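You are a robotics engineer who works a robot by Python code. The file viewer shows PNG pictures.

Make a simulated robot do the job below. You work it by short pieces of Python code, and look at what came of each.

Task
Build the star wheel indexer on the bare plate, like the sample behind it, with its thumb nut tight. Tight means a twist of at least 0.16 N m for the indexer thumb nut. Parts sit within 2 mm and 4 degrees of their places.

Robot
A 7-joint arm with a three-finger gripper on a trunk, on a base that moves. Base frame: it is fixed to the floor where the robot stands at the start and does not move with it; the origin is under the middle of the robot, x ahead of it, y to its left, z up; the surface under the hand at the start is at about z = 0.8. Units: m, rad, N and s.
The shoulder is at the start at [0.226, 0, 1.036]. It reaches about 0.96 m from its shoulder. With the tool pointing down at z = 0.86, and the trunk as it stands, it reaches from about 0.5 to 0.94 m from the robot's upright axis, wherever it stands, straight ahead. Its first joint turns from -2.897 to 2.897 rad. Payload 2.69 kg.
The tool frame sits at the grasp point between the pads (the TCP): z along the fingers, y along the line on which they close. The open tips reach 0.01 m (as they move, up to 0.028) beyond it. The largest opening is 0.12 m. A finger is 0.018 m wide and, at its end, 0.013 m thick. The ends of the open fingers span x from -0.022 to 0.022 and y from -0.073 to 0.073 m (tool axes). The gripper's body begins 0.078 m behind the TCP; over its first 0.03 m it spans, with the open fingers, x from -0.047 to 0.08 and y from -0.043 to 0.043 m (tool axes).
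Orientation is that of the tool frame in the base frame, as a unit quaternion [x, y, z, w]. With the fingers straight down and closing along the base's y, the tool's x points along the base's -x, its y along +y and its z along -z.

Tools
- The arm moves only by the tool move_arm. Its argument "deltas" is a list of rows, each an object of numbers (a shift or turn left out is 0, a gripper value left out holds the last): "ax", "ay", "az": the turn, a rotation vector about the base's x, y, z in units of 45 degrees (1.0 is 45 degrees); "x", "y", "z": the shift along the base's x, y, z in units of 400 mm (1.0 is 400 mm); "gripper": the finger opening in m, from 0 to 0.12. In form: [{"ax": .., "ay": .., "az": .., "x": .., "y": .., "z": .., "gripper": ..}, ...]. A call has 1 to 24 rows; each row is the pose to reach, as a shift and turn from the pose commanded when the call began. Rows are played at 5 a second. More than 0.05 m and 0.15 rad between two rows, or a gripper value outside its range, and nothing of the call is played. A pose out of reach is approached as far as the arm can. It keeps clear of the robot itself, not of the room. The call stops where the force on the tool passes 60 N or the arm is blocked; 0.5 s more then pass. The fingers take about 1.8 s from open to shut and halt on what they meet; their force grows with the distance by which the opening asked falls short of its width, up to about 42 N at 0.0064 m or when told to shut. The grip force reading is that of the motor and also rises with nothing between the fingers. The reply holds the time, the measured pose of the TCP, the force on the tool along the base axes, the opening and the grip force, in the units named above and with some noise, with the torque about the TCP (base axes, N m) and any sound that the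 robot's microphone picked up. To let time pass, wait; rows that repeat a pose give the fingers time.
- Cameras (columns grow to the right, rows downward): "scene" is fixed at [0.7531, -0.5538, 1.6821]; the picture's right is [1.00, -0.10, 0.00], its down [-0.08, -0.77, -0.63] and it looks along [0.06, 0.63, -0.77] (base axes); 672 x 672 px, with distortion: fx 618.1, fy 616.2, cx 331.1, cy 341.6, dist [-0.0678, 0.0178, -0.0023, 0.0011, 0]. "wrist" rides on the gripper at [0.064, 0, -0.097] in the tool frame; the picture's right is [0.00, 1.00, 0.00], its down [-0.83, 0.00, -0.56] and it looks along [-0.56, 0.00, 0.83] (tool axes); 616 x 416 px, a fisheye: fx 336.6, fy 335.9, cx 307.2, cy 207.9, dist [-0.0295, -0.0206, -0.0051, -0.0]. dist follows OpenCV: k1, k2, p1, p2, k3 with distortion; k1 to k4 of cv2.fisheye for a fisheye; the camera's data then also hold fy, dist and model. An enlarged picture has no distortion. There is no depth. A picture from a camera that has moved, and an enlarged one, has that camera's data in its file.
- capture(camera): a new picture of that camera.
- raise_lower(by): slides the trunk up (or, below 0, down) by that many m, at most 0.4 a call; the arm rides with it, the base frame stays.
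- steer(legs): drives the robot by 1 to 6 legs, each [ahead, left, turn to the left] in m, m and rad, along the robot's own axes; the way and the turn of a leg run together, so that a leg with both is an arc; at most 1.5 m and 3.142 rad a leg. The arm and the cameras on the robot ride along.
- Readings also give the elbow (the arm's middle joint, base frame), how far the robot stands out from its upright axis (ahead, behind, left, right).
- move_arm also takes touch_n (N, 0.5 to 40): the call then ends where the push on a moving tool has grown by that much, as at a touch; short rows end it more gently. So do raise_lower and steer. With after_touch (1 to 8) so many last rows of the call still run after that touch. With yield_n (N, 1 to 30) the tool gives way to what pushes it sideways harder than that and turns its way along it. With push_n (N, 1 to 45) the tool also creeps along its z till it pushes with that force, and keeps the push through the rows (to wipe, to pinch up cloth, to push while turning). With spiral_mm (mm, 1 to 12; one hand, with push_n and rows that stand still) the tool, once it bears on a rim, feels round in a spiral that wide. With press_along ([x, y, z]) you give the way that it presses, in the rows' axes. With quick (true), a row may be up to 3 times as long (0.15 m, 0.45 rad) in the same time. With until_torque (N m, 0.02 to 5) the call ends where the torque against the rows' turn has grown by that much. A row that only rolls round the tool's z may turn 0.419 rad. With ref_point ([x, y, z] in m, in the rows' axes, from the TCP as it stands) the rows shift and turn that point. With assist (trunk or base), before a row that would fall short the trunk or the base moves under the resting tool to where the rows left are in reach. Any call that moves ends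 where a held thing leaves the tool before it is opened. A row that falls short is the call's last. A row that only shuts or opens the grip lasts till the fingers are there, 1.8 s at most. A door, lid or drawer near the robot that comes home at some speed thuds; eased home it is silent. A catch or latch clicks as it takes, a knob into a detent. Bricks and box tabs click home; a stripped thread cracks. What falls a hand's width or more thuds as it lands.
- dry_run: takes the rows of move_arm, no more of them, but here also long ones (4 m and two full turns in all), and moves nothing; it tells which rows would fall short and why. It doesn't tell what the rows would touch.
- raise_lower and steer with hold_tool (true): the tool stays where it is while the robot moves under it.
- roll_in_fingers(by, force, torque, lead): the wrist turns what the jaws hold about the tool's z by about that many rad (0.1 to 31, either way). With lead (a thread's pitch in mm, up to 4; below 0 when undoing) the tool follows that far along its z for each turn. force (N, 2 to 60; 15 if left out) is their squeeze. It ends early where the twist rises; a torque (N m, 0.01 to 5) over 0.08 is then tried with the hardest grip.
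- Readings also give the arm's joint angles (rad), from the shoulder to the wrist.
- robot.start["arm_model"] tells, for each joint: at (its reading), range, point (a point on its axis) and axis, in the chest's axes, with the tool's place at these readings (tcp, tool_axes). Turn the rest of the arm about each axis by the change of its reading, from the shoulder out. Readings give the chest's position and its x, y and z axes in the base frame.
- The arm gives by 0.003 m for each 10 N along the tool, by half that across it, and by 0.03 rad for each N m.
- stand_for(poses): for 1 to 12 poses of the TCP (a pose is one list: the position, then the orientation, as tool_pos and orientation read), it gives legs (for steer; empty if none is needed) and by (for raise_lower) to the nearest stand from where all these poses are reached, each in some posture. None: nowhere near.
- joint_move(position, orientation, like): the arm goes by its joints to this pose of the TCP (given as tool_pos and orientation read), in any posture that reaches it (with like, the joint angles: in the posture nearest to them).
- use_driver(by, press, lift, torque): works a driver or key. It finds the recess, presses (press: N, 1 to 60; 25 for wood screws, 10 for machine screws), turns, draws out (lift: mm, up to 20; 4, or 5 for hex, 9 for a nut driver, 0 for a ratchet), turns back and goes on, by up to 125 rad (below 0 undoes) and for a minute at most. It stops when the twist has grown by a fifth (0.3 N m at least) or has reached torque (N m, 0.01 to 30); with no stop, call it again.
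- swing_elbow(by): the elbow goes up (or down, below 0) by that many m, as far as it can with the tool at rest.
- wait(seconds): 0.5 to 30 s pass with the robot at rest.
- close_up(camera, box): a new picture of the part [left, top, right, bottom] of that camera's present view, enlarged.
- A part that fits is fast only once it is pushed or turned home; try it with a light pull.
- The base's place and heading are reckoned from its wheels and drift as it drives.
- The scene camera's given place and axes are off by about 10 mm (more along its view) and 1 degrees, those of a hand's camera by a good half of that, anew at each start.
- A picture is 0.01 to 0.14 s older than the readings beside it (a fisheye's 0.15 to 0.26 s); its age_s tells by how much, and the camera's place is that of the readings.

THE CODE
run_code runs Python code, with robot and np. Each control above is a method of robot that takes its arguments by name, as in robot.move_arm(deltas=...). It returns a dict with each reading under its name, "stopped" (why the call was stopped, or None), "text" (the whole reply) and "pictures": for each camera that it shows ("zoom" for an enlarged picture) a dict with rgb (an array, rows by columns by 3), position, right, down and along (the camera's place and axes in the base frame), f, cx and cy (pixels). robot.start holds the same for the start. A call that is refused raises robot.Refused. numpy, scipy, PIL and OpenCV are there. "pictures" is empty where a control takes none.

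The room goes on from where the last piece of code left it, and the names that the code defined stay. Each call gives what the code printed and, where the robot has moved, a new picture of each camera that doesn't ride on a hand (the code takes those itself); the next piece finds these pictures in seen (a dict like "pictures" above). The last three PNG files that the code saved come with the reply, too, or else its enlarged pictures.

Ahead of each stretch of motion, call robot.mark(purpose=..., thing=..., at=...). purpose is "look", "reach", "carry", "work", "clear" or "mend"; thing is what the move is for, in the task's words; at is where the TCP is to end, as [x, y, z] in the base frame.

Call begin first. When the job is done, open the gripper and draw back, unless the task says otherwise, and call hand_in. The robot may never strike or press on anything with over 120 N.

Request:
begin()

```text
The code runs in /workdir/runs/start0.
clock: 0.0
tool_pos: [0.5385, -0.2956, 1.1275]
orientation: [0.0, 1.0, 0.0, 0.0]
force: [-0.3, -0.1, 0.1]
moment: [-0.01, 0.0, -0.01]
gripper_width: 0.12
grip_force: 0.1
joint angles: [-0.169, 1.977, 1.049, 1.649, 1.075, 2.011, 1.438]
elbow: [0.5529, 0.0248, 1.1948]
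trunk travel left (down, up): [-0.613, 0.0]
robot x, y, heading: [0.0004, 0.0013, -0.001]
stands out: [0.626, 0.306, 0.306, 0.378]
chest position: [0.1271, 0.0008, 1.0368]
chest axes: [[1.0, 0.0, 0.0], [0.0, 1.0, 0.0], [0.0, 0.0, 1.0]]
at 0 s; pictures: scene
```

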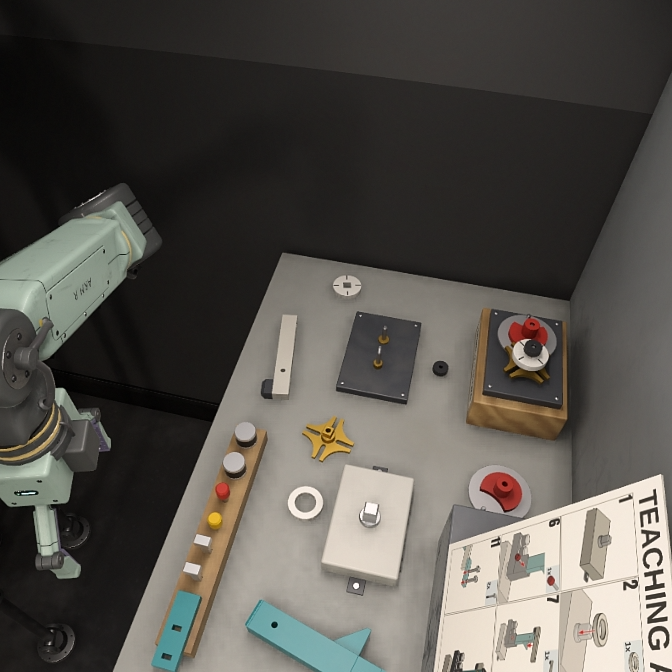

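```python
from PIL import Image
import cv2
print(robot.start.keys())
print(robot.start['arm_model'])
p=robot.start['pictures']['scene']
print({k:v for k,v in p.items() if k!='rgb'})
r=robot.close_up(camera='scene',box=[460,290,590,420])
r=robot.close_up(camera='scene',box=[320,265,460,405])
r=robot.close_up(camera='scene',box=[270,400,410,540])
print(r['text'])
```

```text
dict_keys(['stopped', 'text', 'clock', 'tool_pos', 'orientation', 'force', 'moment', 'gripper_width', 'grip_force', 'joint angles', 'elbow', 'trunk travel left (down, up)', 'robot x, y, heading', 'stands out', 'chest position', 'chest axes', 'pictures', 'arm_model'])
{'at': [-0.1686, 1.97816, 1.04929, 1.64864, 1.07512, 2.00992, 1.43867], 'range': [[-2.86234, 2.86234], [-1.15192, 2.16421], [-2.56563, 2.56563], [0.03491, 2.56563], [-2.86234, 2.86234], [-2.00713, 2.00713], [-3.00197, 3.00197]], 'point': [[0.1, 0.0, 0.1], [0.1, 0.0, 0.0], [0.1978, 0.0166, 0.0428], [0.4241, 0.0242, 0.1588], [0.4421, -0.0762, 0.2229], [0.4129, -0.2958, 0.327], [0.4129, -0.2959, 0.257]], 'axis': [[0.0, 0.0, -1.0], [0.1678, -0.9858, 0.0], [0.9052, 0.1541, 0.3962], [0.4222, -0.4335, -0.7961], [-0.1192, -0.8972, 0.4253], [0.9913, -0.1317, 0.0], [0.0, -0.0001, -1.0]], 'slides': [False, False, False, False, False, False, False], 'tcp': [0.4129, -0.2959, 0.0916], 'tool_axes': [[-1.0, -0.0001, 0.0], [-0.0001, 1.0, -0.0001], [0.0, -0.0001, -1.0]]}
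{'position': array([ 0.7531, -0.5538,  1.6821]), 'right': array([ 0.9952, -0.098 ,  0.    ]), 'down': array([-0.0758, -0.7691, -0.6346]), 'along': array([ 0.0622,  0.6316, -0.7728]), 'f': 618.1, 'cx': 331.1, 'cy': 341.6, 'fy': 616.2, 'dist': array([-0.0678,  0.0178, -0.0023,  0.0011,  0.    ]), 'model': 'radial', 'age_s': 0.108}
4.72 times; it has an f, cx and cy of its own
at 0 s; pictures: 002_zoom.png, 003_zoom.png, 004_zoom.png
```

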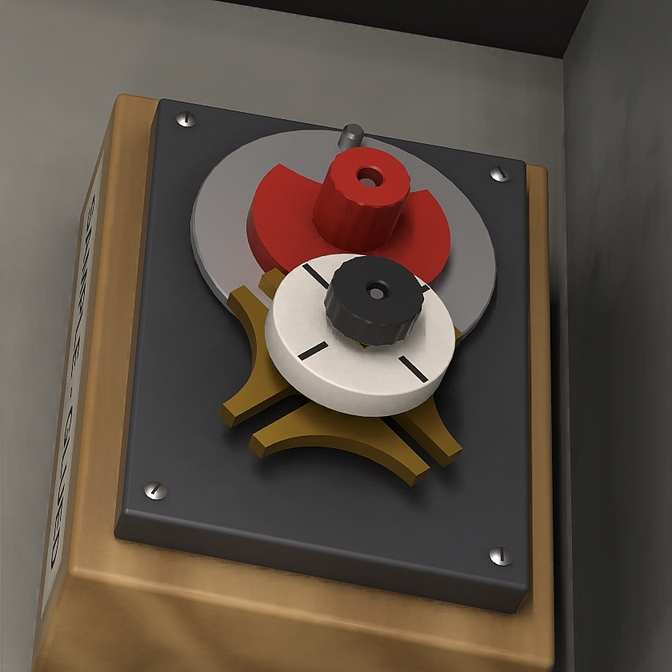

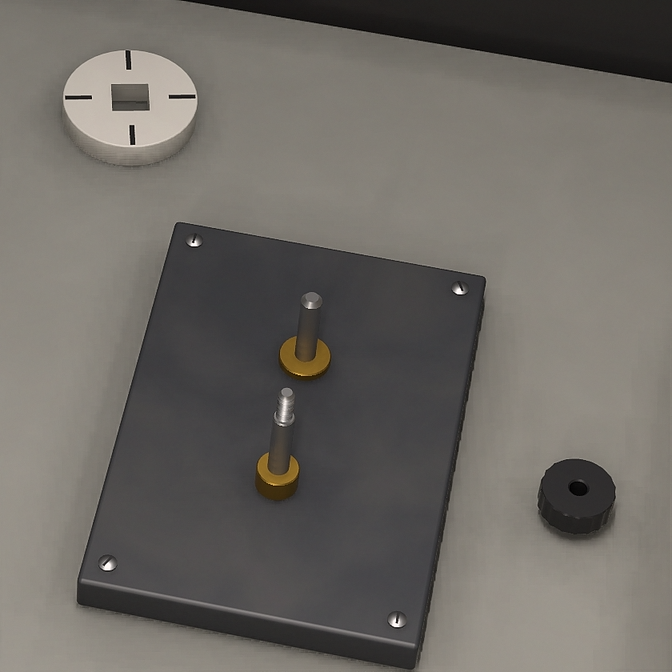

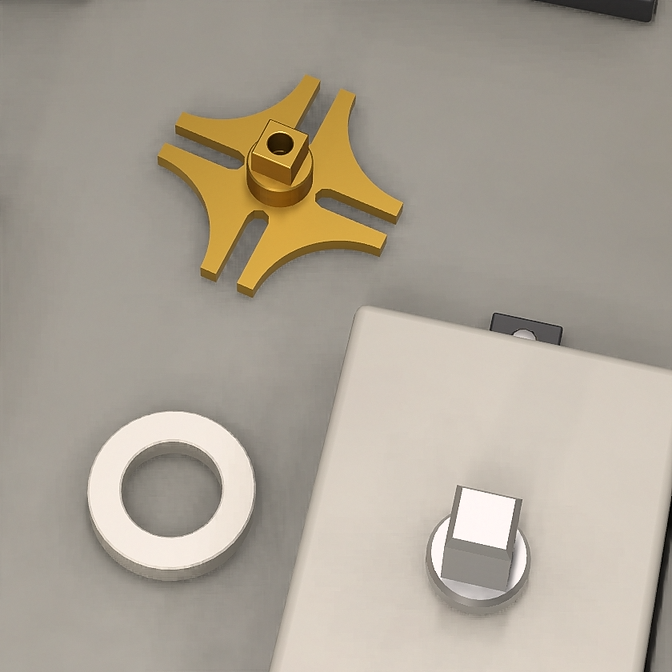

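```python
r=robot.close_up(camera='scene',box=[445,440,555,550])
r=robot.close_up(camera='scene',box=[430,450,672,672])
r=robot.capture(camera='wrist')
p=r['pictures']['wrist']
print({k:v for k,v in p.items() if k!='rgb'})
Image.fromarray(p['rgb']).save('w.png')
Image.fromarray(robot.close_up(camera='scene',box=[445,440,555,550])['pictures']['zoom']['rgb']).save('a.png')
Image.fromarray(robot.close_up(camera='scene',box=[430,450,672,672])['pictures']['zoom']['rgb']).save('b.png')
```

```text
{'position': array([ 0.4747, -0.2964,  1.224 ]), 'right': array([-0.0044,  1.    , -0.0013]), 'down': array([0.8311, 0.0043, 0.5561]), 'along': array([ 0.5561,  0.0014, -0.8311]), 'f': 336.6, 'cx': 307.2, 'cy': 207.9, 'fy': 335.9, 'dist': array([-0.0295, -0.0206, -0.0051, -0.    ]), 'model': 'fisheye', 'age_s': 0.225}
at 0 s; pictures: w.png, a.png, b.png
```

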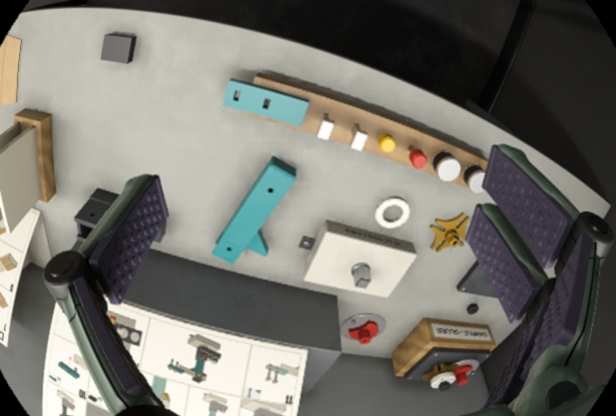

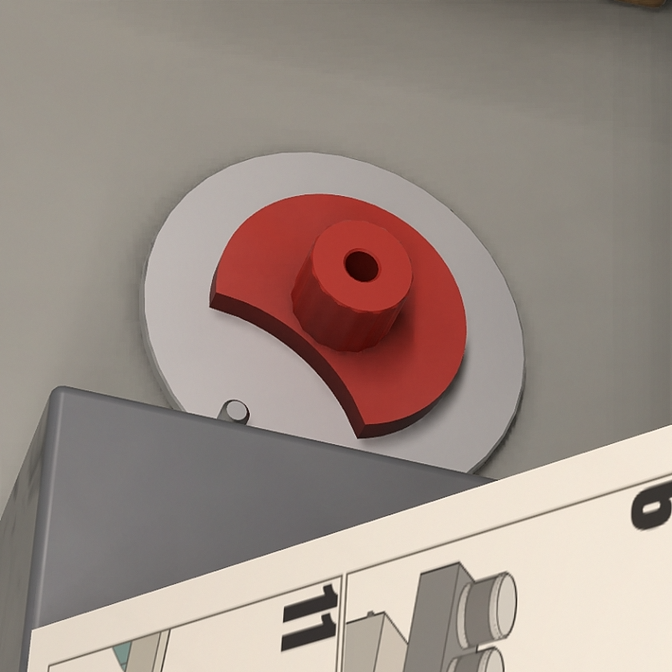

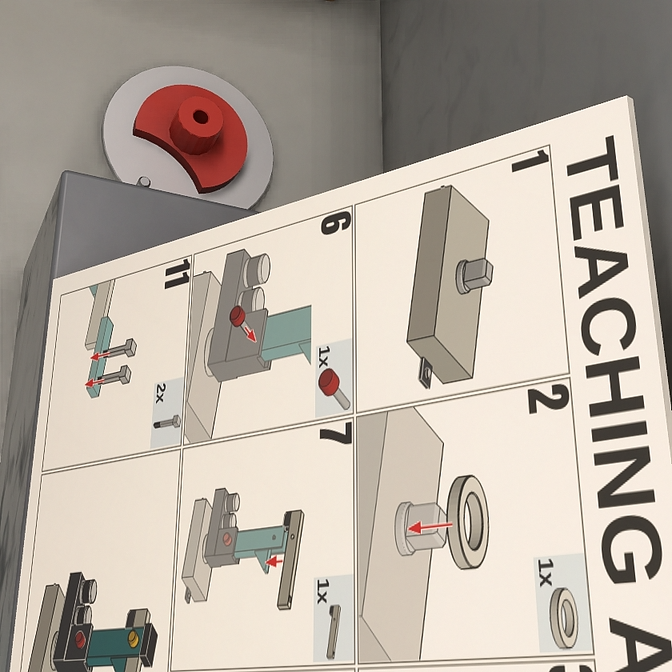

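```python
from scipy.spatial.transform import Rotation as Rot
def ray(p,u,v):
    K=np.array([[p['f'],0,p['cx']],[0,p.get('fy',p['f']),p['cy']],[0,0,1.]])
    pt=np.array([[[u,v]]],float)
    m=p.get('model')
    if m=='fisheye': x=cv2.fisheye.undistortPoints(pt,K,np.array(p['dist'],float))[0,0]
    elif m=='radial': x=cv2.undistortPoints(pt,K,np.array(p['dist'],float))[0,0]
    else: x=np.array([(u-p['cx'])/K[0,0],(v-p['cy'])/K[1,1]])
    d=x[0]*np.array(p['right'])+x[1]*np.array(p['down'])+np.array(p['along'])
    return np.array(p['position'],float),d/np.linalg.norm(d)
def onz(p,u,v,z):
    o,d=ray(p,u,v); return o+d*(z-o[2])/d[2]
def proj(p,P):
    P=np.atleast_2d(np.array(P,float))-np.array(p['position'])
    c=np.stack([P@np.array(p['right']),P@np.array(p['down']),P@np.array(p['along'])],1)
    K=np.array([[p['f'],0,p['cx']],[0,p.get('fy',p['f']),p['cy']],[0,0,1.]])
    m=p.get('model')
    if m=='fisheye': return cv2.fisheye.projectPoints(c[None],np.zeros(3),np.zeros(3),K,np.array(p['dist'],float))[0][0]
    if m=='radial': return cv2.projectPoints(c,np.zeros(3),np.zeros(3),K,np.array(p['dist'],float))[0][:,0]
    return np.stack([c[:,0]/c[:,2]*K[0,0]+p['cx'],c[:,1]/c[:,2]*K[1,1]+p['cy']],1)
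def tri(*obs):
    A=np.zeros((3,3));b=np.zeros(3);rs=[]
    for p,u,v in obs:
        o,d=ray(p,u,v);M=np.eye(3)-np.outer(d,d);A+=M;b+=M@o;rs.append((o,M))
    X=np.linalg.solve(A,b)
    return X,[round(float(np.linalg.norm(M@(X-o))),4) for o,M in rs]
def zoom(cam,box,name=None):
    z=robot.close_up(camera=cam,box=[int(b) for b in box])['pictures']['zoom']
    if name: Image.fromarray(z['rgb']).save(name)
    return z
np.set_printoptions(precision=4,suppress=True)
S0=robot.start['pictures']['scene']; W0=p
for n,s,w in [('ring',(305,502),(392,213)),('star',(328,430),(452,235)),('driver',(505,483),(366,337)),('nut',(440,366),(473,309)),('sq',(371,508),(362,281)),('yellow',(215,520),(387,144))]:
    print(n,tri((S0,*s),(W0,*w)))
for n,s in [('dial',(347,286)),('pin1',(384,339)),('pin2',(378,365)),('corner',(283,253)),('corner2',(570,300)),('wall',(572,480))]:
    print(n,onz(S0,*s,0.8))
z=zoom('wrist',[320,270,440,390],'a.png')
print({k:v for k,v in z.items() if k!='rgb'}, z['rgb'].shape)
z=zoom('wrist',[385,300,505,410],'b.png')
```

```text
ring (array([ 0.7519, -0.1648,  0.8266]), [0.0061, 0.0061])
star (array([ 0.7987, -0.0474,  0.824 ]), [0.0099, 0.0099])
driver (array([ 1.0512, -0.1698,  0.8397]), [0.0051, 0.0051])
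nut (array([1.0059, 0.0678, 0.8223]), [0.006, 0.006])
sq (array([ 0.8419, -0.2068,  0.8777]), [0.0066, 0.0066])
yellow (array([ 0.6253, -0.198 ,  0.8673]), [0.0053, 0.0053])
dial [0.8698 0.3072 0.8   ]
pin1 [0.9223 0.1637 0.8   ]
pin2 [0.9024 0.1047 0.8   ]
corner [0.7473 0.4169 0.8   ]
corner2 [1.3034 0.2264 0.8   ]
wall [ 1.174  -0.1525  0.8   ]
{'position': array([ 0.4747, -0.2964,  1.224 ]), 'right': array([-0.0044,  1.    , -0.0013]), 'down': array([0.8311, 0.0043, 0.5561]), 'along': array([ 0.5561,  0.0014, -0.8311]), 'f': 1308.2, 'cx': -30.6, 'cy': -245.0, 'age_s': 0.225} (616, 616, 3)
at 0 s; pictures: a.png, b.png
```

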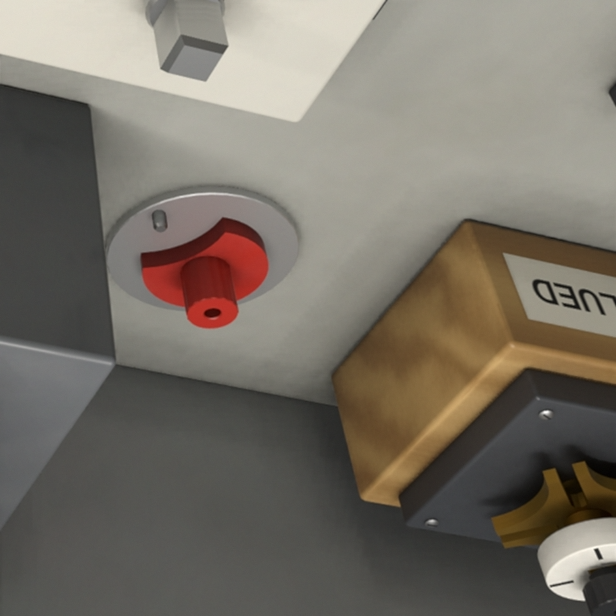

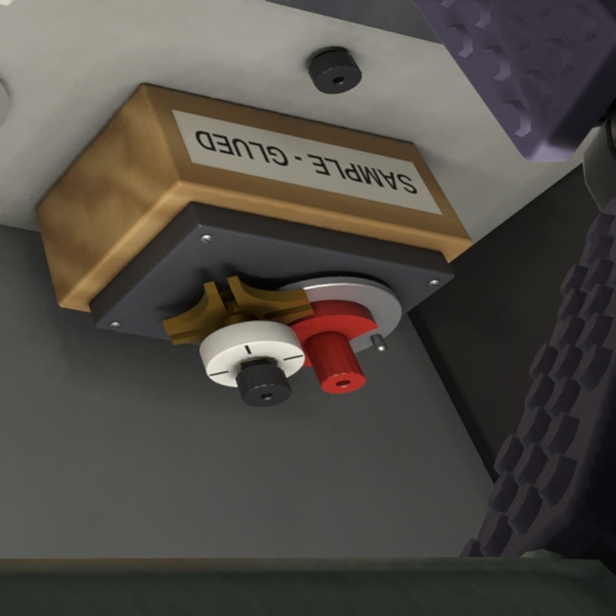

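```python
print('box top corner',tri((S0,454,505),(W0,341,350)))
print('poster top',tri((S0,663,477),(W0,300,415)))
print('poster bottom corner',tri((S0,449,544),(W0,306,349)))
for s in [(283,253),(215,420),(115,672)]: print(onz(S0,*s,0.81))
for w in [(0,10),(150,12),(300,50),(450,110),(600,200)]: print('w',onz(W0,*w,0.81))
print(onz(W0,337,296,0.81))
z=zoom('scene',[0,300,372,672],'a.png')
z=zoom('wrist',[150,230,370,416],'b.png')
z=zoom('scene',[490,300,580,390],'c.png')
```

```text
box top corner (array([ 0.9429, -0.2369,  0.9364]), [0.0041, 0.0041])
poster top (array([ 1.1885, -0.28  ,  0.9792]), [0.0345, 0.0345])
poster bottom corner (array([ 0.9224, -0.2921,  0.9469]), [0.005, 0.005])
[0.7474 0.4059 0.81  ]
[0.6149 0.0096 0.81  ]
[ 0.4903 -0.3667  0.81  ]
w [ 0.313  -0.8663  0.81  ]
w [ 0.4528 -0.4967  0.81  ]
w [ 0.5229 -0.3054  0.81  ]
w [ 0.5912 -0.1035  0.81  ]
w [0.7282 0.3258 0.81  ]
[ 0.9488 -0.2395  0.81  ]
at 0 s; pictures: a.png, b.png, c.png
```

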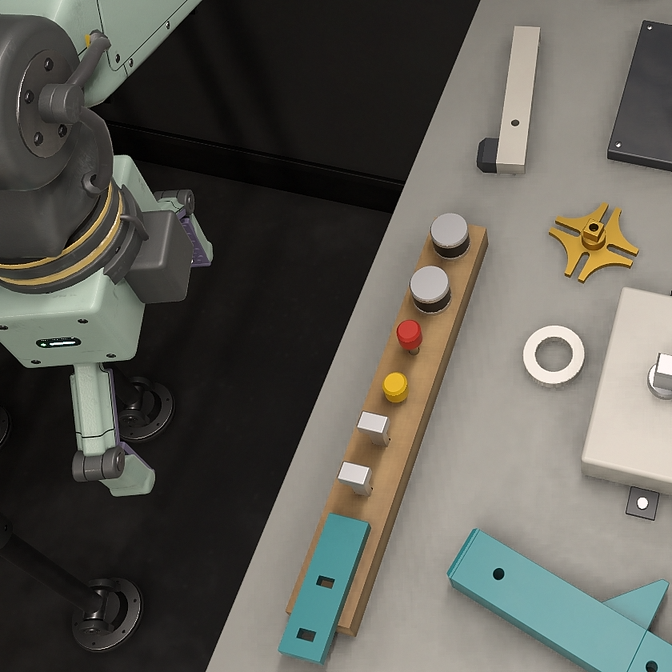

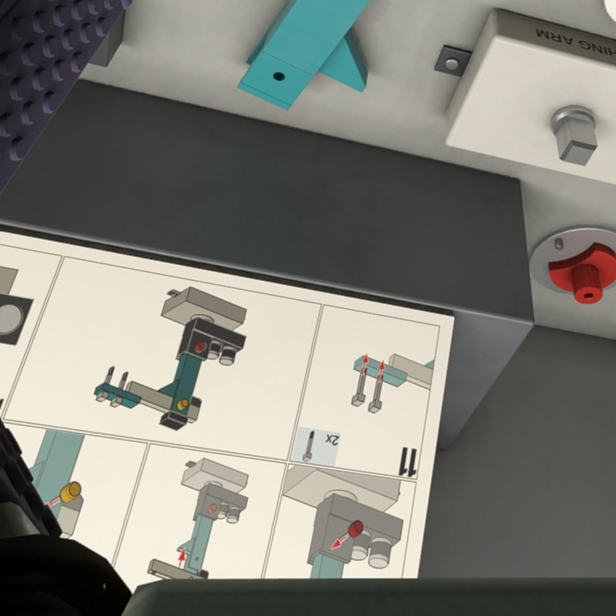

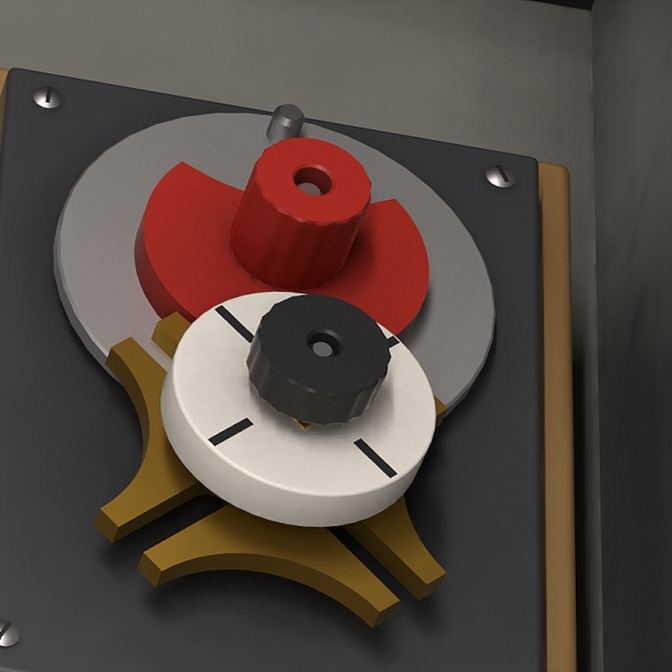

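```python
e1=np.array([np.cos(np.radians(-18.5)),np.sin(np.radians(-18.5)),0]);e2=np.array([-e1[1],e1[0],0])
for s in [(72,530),(55,642),(100,405),(212,421)]:
    P=onz(S0,*s,0);print(s,P,P@e1,P@e2)
for n,P in [('tablecorner',onz(S0,283,253,.81)),('tablecorner2',onz(S0,570,300,.81)),('dial',onz(S0,347,286,.82)),('driver',onz(S0,505,483,.845)),('wall',onz(S0,572,480,.81)),('box',np.array([.9429,-.2369,.9364]))]: print(n,P,P@e1,P@e2)
o,d=ray(S0,663,477); t=(np.array([.9224,-.2921,.947])-o)@e2/(d@e2); print('poster top',o+t*d)
def quat(psi): return (Rot.from_euler('z',psi,degrees=True)*Rot.from_quat([0,1,0,0])).as_quat()
poses=[[1.05,-.17,.85,*quat(10)],[1.05,-.17,.98,*quat(10)],[.8,-.05,.85,*quat(200)],[.87,.3,.83,*quat(250)],[.91,.14,.86,*quat(210)],[1.0,.07,.83,*quat(200)]]
print(robot.stand_for(poses=[[float(x) for x in q] for q in poses])['text'])
r=robot.capture(camera='wrist');print(r.keys(),r['text'])
for i in range(3):
    q=robot.capture(camera='wrist')['pictures']['wrist'];print(q['position'],q['right'],q['along'])
```

```text
(72, 530) [0.0819 0.1963 0.    ] 0.015419767585156879 0.2121524281367705
(55, 642) [ 0.0829 -0.109   0.    ] 0.11323124098502911 -0.07702251600652135
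(100, 405) [0.1071 0.6257 0.    ] -0.09698476161719005 0.6273500904502007
(212, 421) [0.477 0.53  0.   ] 0.28418345125426686 0.6539818020976577
tablecorner [0.7474 0.4059 0.81  ] 0.5799675240345173 0.6220675792653253
tablecorner2 [1.2972 0.2176 0.81  ] 1.1611201976024919 0.6179373673988684
dial [0.8671 0.2877 0.82  ] 0.7310089585331726 0.547996900575328
driver [ 1.0507 -0.1667  0.845 ] 1.0493113450911624 0.1753023576039077
wall [ 1.1693 -0.1571  0.81  ] 1.1586672325236334 0.22205468146932197
box [ 0.9429 -0.2369  0.9364] 0.9693438475962917 0.07452868660601276
poster top [ 1.0654 -0.34    1.198 ]
legs: [[0.3, 0.0, 0.0]]
by: 0.0
dict_keys(['stopped', 'text', 'taken', 'pictures']) taken
[ 0.4747 -0.2964  1.224 ] [-0.0044  1.     -0.0013] [ 0.5561  0.0014 -0.8311]
[ 0.4747 -0.2964  1.224 ] [-0.0044  1.     -0.0013] [ 0.5561  0.0014 -0.8311]
[ 0.4747 -0.2964  1.224 ] [-0.0044  1.     -0.0013] [ 0.5561  0.0014 -0.8311]
at 0 s; pictures: scene
```

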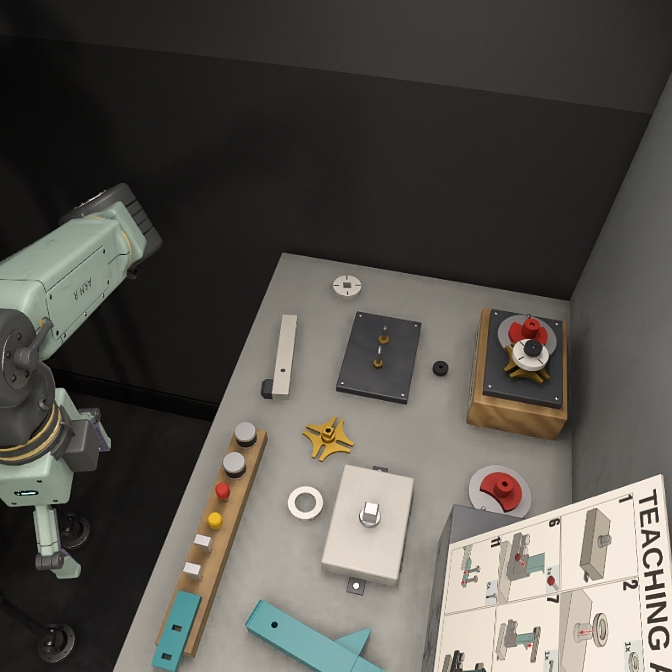

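```python
z=zoom('scene',[0,372,300,672])
Image.fromarray((255*(np.clip(z['rgb']/90.,0,1))**0.7).astype('uint8')).save('a.png')
Image.fromarray((255*(np.clip(W0['rgb']/90.,0,1))**0.7).astype('uint8')).save('b.png')
AM=robot.start['arm_model']
def fk(q):
    R=np.eye(3);t=np.zeros(3);pts=[]
    for i in range(7):
        a=np.array(AM['axis'][i]);a/=np.linalg.norm(a);pp=np.array(AM['point'][i])
        pts.append(R@pp+t)
        Ri=Rot.from_rotvec(a*(q[i]-AM['at'][i])).as_matrix()
        t=t+R@(pp-Ri@pp);R=R@Ri
    return R@np.array(AM['tcp'])+t,R@np.array(AM['tool_axes']).T,pts
from scipy.optimize import least_squares
lo,hi=np.array(AM['range']).T
def ik(P,psi,chest,q0):
    Rt=Rot.from_quat(quat(psi)).as_matrix();q0=np.clip(q0,lo+1e-3,hi-1e-3)
    def f(q):
        t,R,_=fk(q);return np.r_[t+chest-P,0.3*Rot.from_matrix(R@Rt.T).as_rotvec(),1e-3*(q-q0)]
    s=least_squares(f,q0,bounds=(lo,hi));return s.x,np.linalg.norm(s.fun[:6]),fk(s.x)[2][3]+chest
for bx in (0.18,0.22):
    q=np.array(AM['at']);ch=np.array([0.127+bx,0,1.0368])
    for P,psi in [([.85,-.12,1.06],5),([1.05,-.17,.98],10),([1.05,-.17,.85],10),([1.0,-.1,1.0],60),([.95,0,1.0],140),([.91,.14,.88],212),([.8,-.05,.85],200),([.87,.29,.84],200),([1.0,.07,.84],200)]:
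        q,e,el=ik(np.array(P),psi,ch,q);print(bx,P,psi,q.round(2),round(e,4),el.round(2))
```

```text
0.18 [0.85, -0.12, 1.06] 5 [-0.6   1.8   1.08  1.71  1.25  2.01  1.83] 0.0 [0.71 0.17 1.13]
0.18 [1.05, -0.17, 0.98] 10 [-0.16  1.77  1.37  0.82  1.56  1.85  2.28] 0.0 [0.76 0.02 1.12]
0.18 [1.05, -0.17, 0.85] 10 [-0.23  1.59  1.44  0.99  1.63  1.68  2.21] 0.0 [0.77 0.05 1.05]
0.18 [1.0, -0.1, 1.0] 60 [-0.45  1.78  1.31  1.2   1.46  1.88  1.29] 0.0 [0.74 0.12 1.12]
0.18 [0.95, 0, 1.0] 140 [-0.78  1.83  1.33  1.49  1.32  1.82 -0.07] 0.0 [0.68 0.22 1.14]
0.18 [0.91, 0.14, 0.88] 212 [-1.13  1.71  1.5   1.7   1.42  1.62 -1.14] 0.0 [0.59 0.31 1.09]
0.18 [0.8, -0.05, 0.85] 200 [-0.97  1.71  1.5   2.17  1.42  1.55 -1.55] 0.0 [0.64 0.27 1.09]
0.18 [0.87, 0.29, 0.84] 200 [-1.37  1.66  1.56  1.62  1.48  1.58 -0.6 ] 0.0 [0.51 0.34 1.07]
0.18 [1.0, 0.07, 0.84] 200 [-0.81  1.66  1.58  1.39  1.48  1.58 -0.92] 0.0 [0.68 0.24 1.07]
0.22 [0.85, -0.12, 1.06] 5 [-0.64  1.79  1.04  1.84  1.19  2.01  1.72] 0.0 [0.74 0.18 1.13]
0.22 [1.05, -0.17, 0.98] 10 [-0.28  1.75  1.33  1.1   1.51  1.86  2.12] 0.0 [0.8  0.06 1.11]
0.22 [1.05, -0.17, 0.85] 10 [-0.34  1.57  1.44  1.23  1.61  1.7   2.07] 0.0 [0.8  0.09 1.04]
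0.22 [1.0, -0.1, 1.0] 60 [-0.54  1.78  1.29  1.4   1.4   1.87  1.18] 0.0 [0.76 0.15 1.12]
0.22 [0.95, 0, 1.0] 140 [-0.87  1.87  1.33  1.65  1.25  1.77 -0.15] 0.0 [0.69 0.24 1.15]
0.22 [0.91, 0.14, 0.88] 212 [-1.23  1.79  1.53  1.85  1.35  1.55 -1.17] 0.0 [0.6  0.32 1.12]
0.22 [0.8, -0.05, 0.85] 200 [-1.03  1.81  1.53  2.3   1.37  1.45 -1.61] 0.0 [0.66 0.28 1.12]
0.22 [0.87, 0.29, 0.84] 200 [-1.48  1.72  1.6   1.76  1.42  1.51 -0.62] 0.0 [0.51 0.35 1.09]
0.22 [1.0, 0.07, 0.84] 200 [-0.91  1.72  1.63  1.57  1.42  1.52 -1.  ] 0.0 [0.69 0.26 1.09]
at 0 s; pictures: a.png, b.png
```

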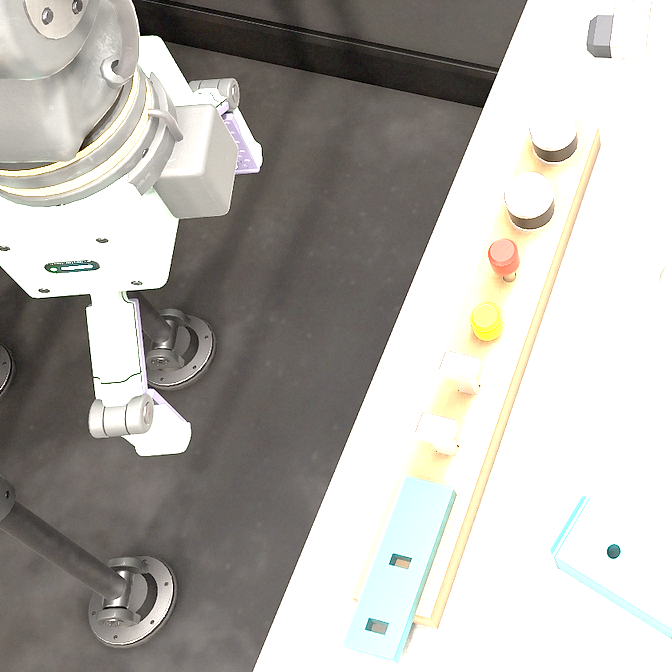

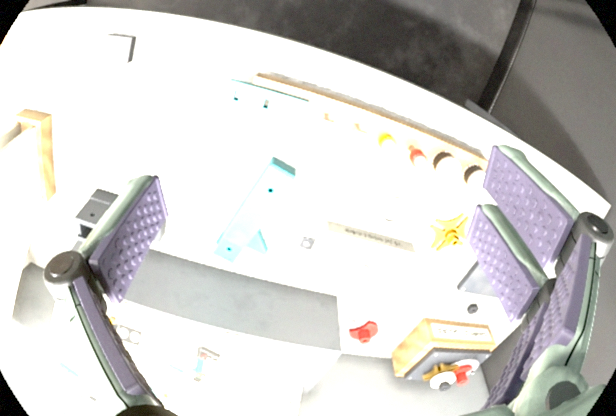

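```python
robot.mark(purpose='reach',thing='driver wheel of the indexer',at=[0.7385,-0.2956,1.1275])
r=robot.steer(legs=[[0.2,0,0]]);print(r['text'])
LAST=r
VIEWS={}
def snap(name,boxes=()):
    p=robot.capture(camera='wrist')['pictures']['wrist']
    VIEWS[name]=dict(p=p,r={k:v for k,v in LAST.items() if k!='pictures'},z=[])
    Image.fromarray(p['rgb']).resize((1232,832),Image.LANCZOS).save('w.png')
    return p
W1=snap('v1');print({k:v for k,v in W1.items() if k!='rgb'})
print(repr(r['tool_pos']),repr(r['orientation']))
```

```text
clock: 1.8
tool_pos: [0.7366, -0.2928, 1.1279]
orientation: [-0.003, 1.0, 0.0, 0.0]
force: [0.7, -0.6, 0.8]
moment: [0.01, -0.04, 0.0]
gripper_width: 0.12
grip_force: 0.0
joint angles: [-0.169, 1.977, 1.049, 1.649, 1.075, 2.011, 1.438]
elbow: [0.7459, 0.0264, 1.1981]
trunk travel left (down, up): [-0.613, 0.0]
robot x, y, heading: [0.1912, 0.0035, 0.002]
stands out: [0.626, 0.306, 0.306, 0.378]
chest position: [0.3228, 0.0011, 1.0367]
chest axes: [[1.0, 0.0051, -0.0006], [-0.0051, 1.0, 0.0], [0.0006, 0.0, 1.0]]
{'position': array([ 0.6732, -0.2945,  1.2244]), 'right': array([-0.0087,  1.    ,  0.0003]), 'down': array([0.8315, 0.0071, 0.5554]), 'along': array([ 0.5554,  0.0051, -0.8315]), 'f': 336.6, 'cx': 307.2, 'cy': 207.9, 'fy': 335.9, 'dist': array([-0.0295, -0.0206, -0.0051, -0.    ]), 'model': 'fisheye', 'age_s': 0.223}
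[0.7366, -0.2928, 1.1279] [-0.003, 1.0, 0.0, 0.0]
at 2 s; pictures: scene, w.png
```

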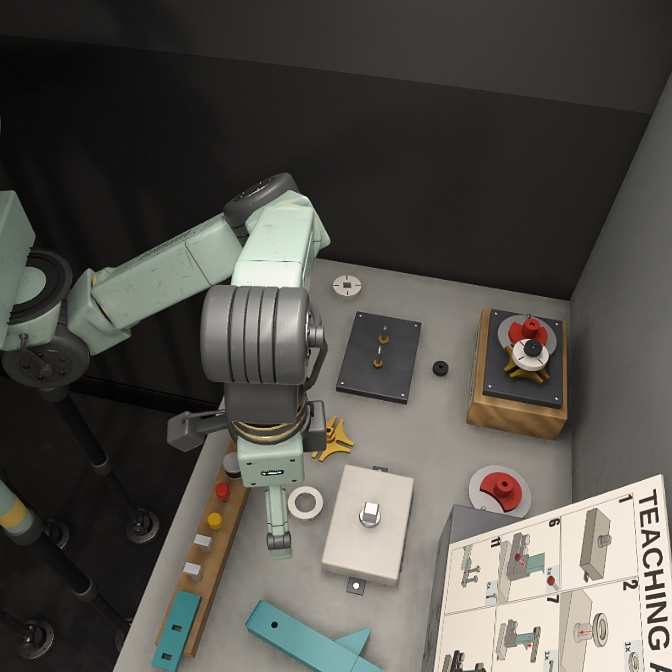

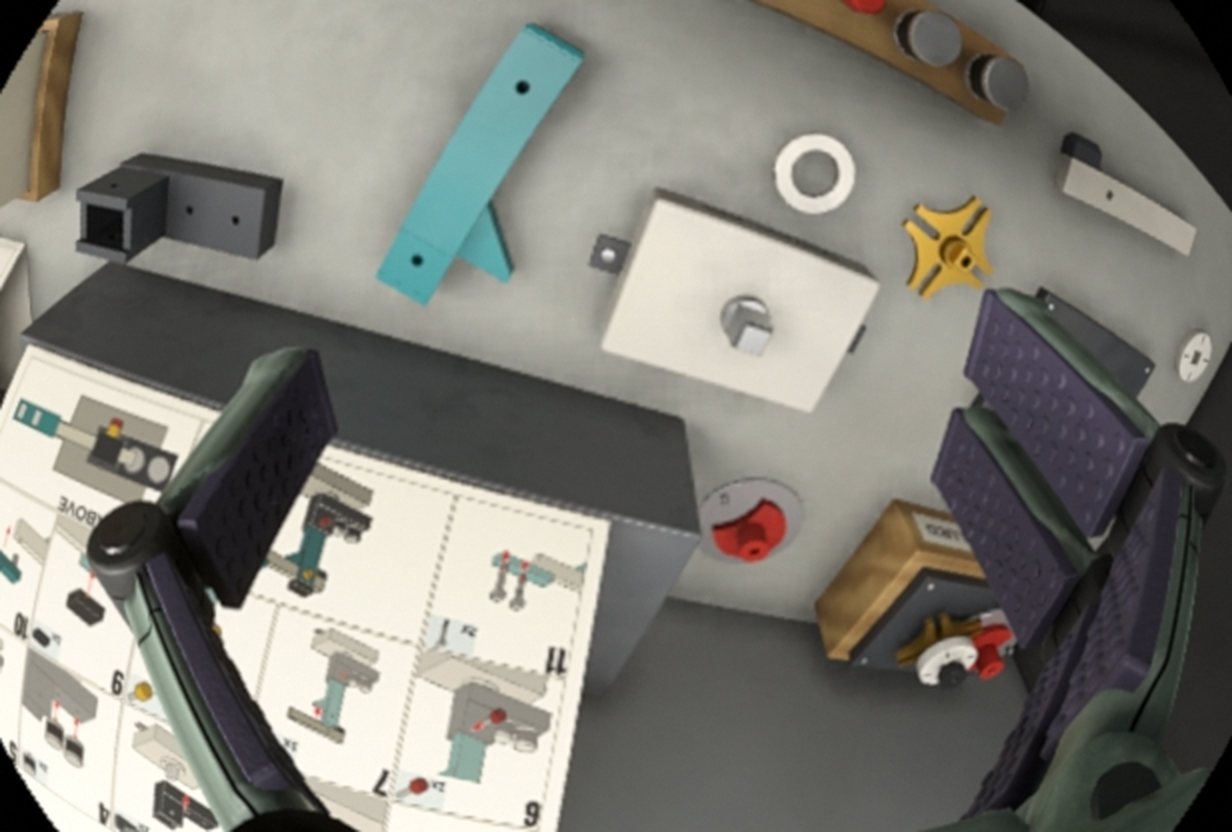

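```python
import time
S1=robot.capture(camera='scene')['pictures']['scene']
t=time.time()
SZ={}
for n,(u,v) in dict(plate=(380,357),star=(328,437),driver=(500,492),dial=(347,286),nut=(440,368),sample=(524,357),ring=(320,505),bar=(282,360),teal=(270,620)).items():
    SZ[n]=zoom('scene',[u-56,v-56,u+56,min(v+56,672)])
print(time.time()-t)
for n,f in [('plate','a.png'),('sample','b.png'),('dial','c.png')]:
    Image.fromarray(SZ[n]['rgb']).resize((1344,1344),Image.LANCZOS).save(f)
W1b=robot.capture(camera='wrist')['pictures']['wrist']
print(cv2.phaseCorrelate(W1['rgb'][:150,150:450].mean(2),W1b['rgb'][:150,150:450].mean(2)),W1b['position'],W1b['age_s'])
```

```text
10.59589147567749
((-0.02014436789781371, -0.011568014525906278), 0.976275169516372) [ 0.6732 -0.2945  1.2244] 0.223
at 2 s; pictures: a.png, b.png, c.png
```

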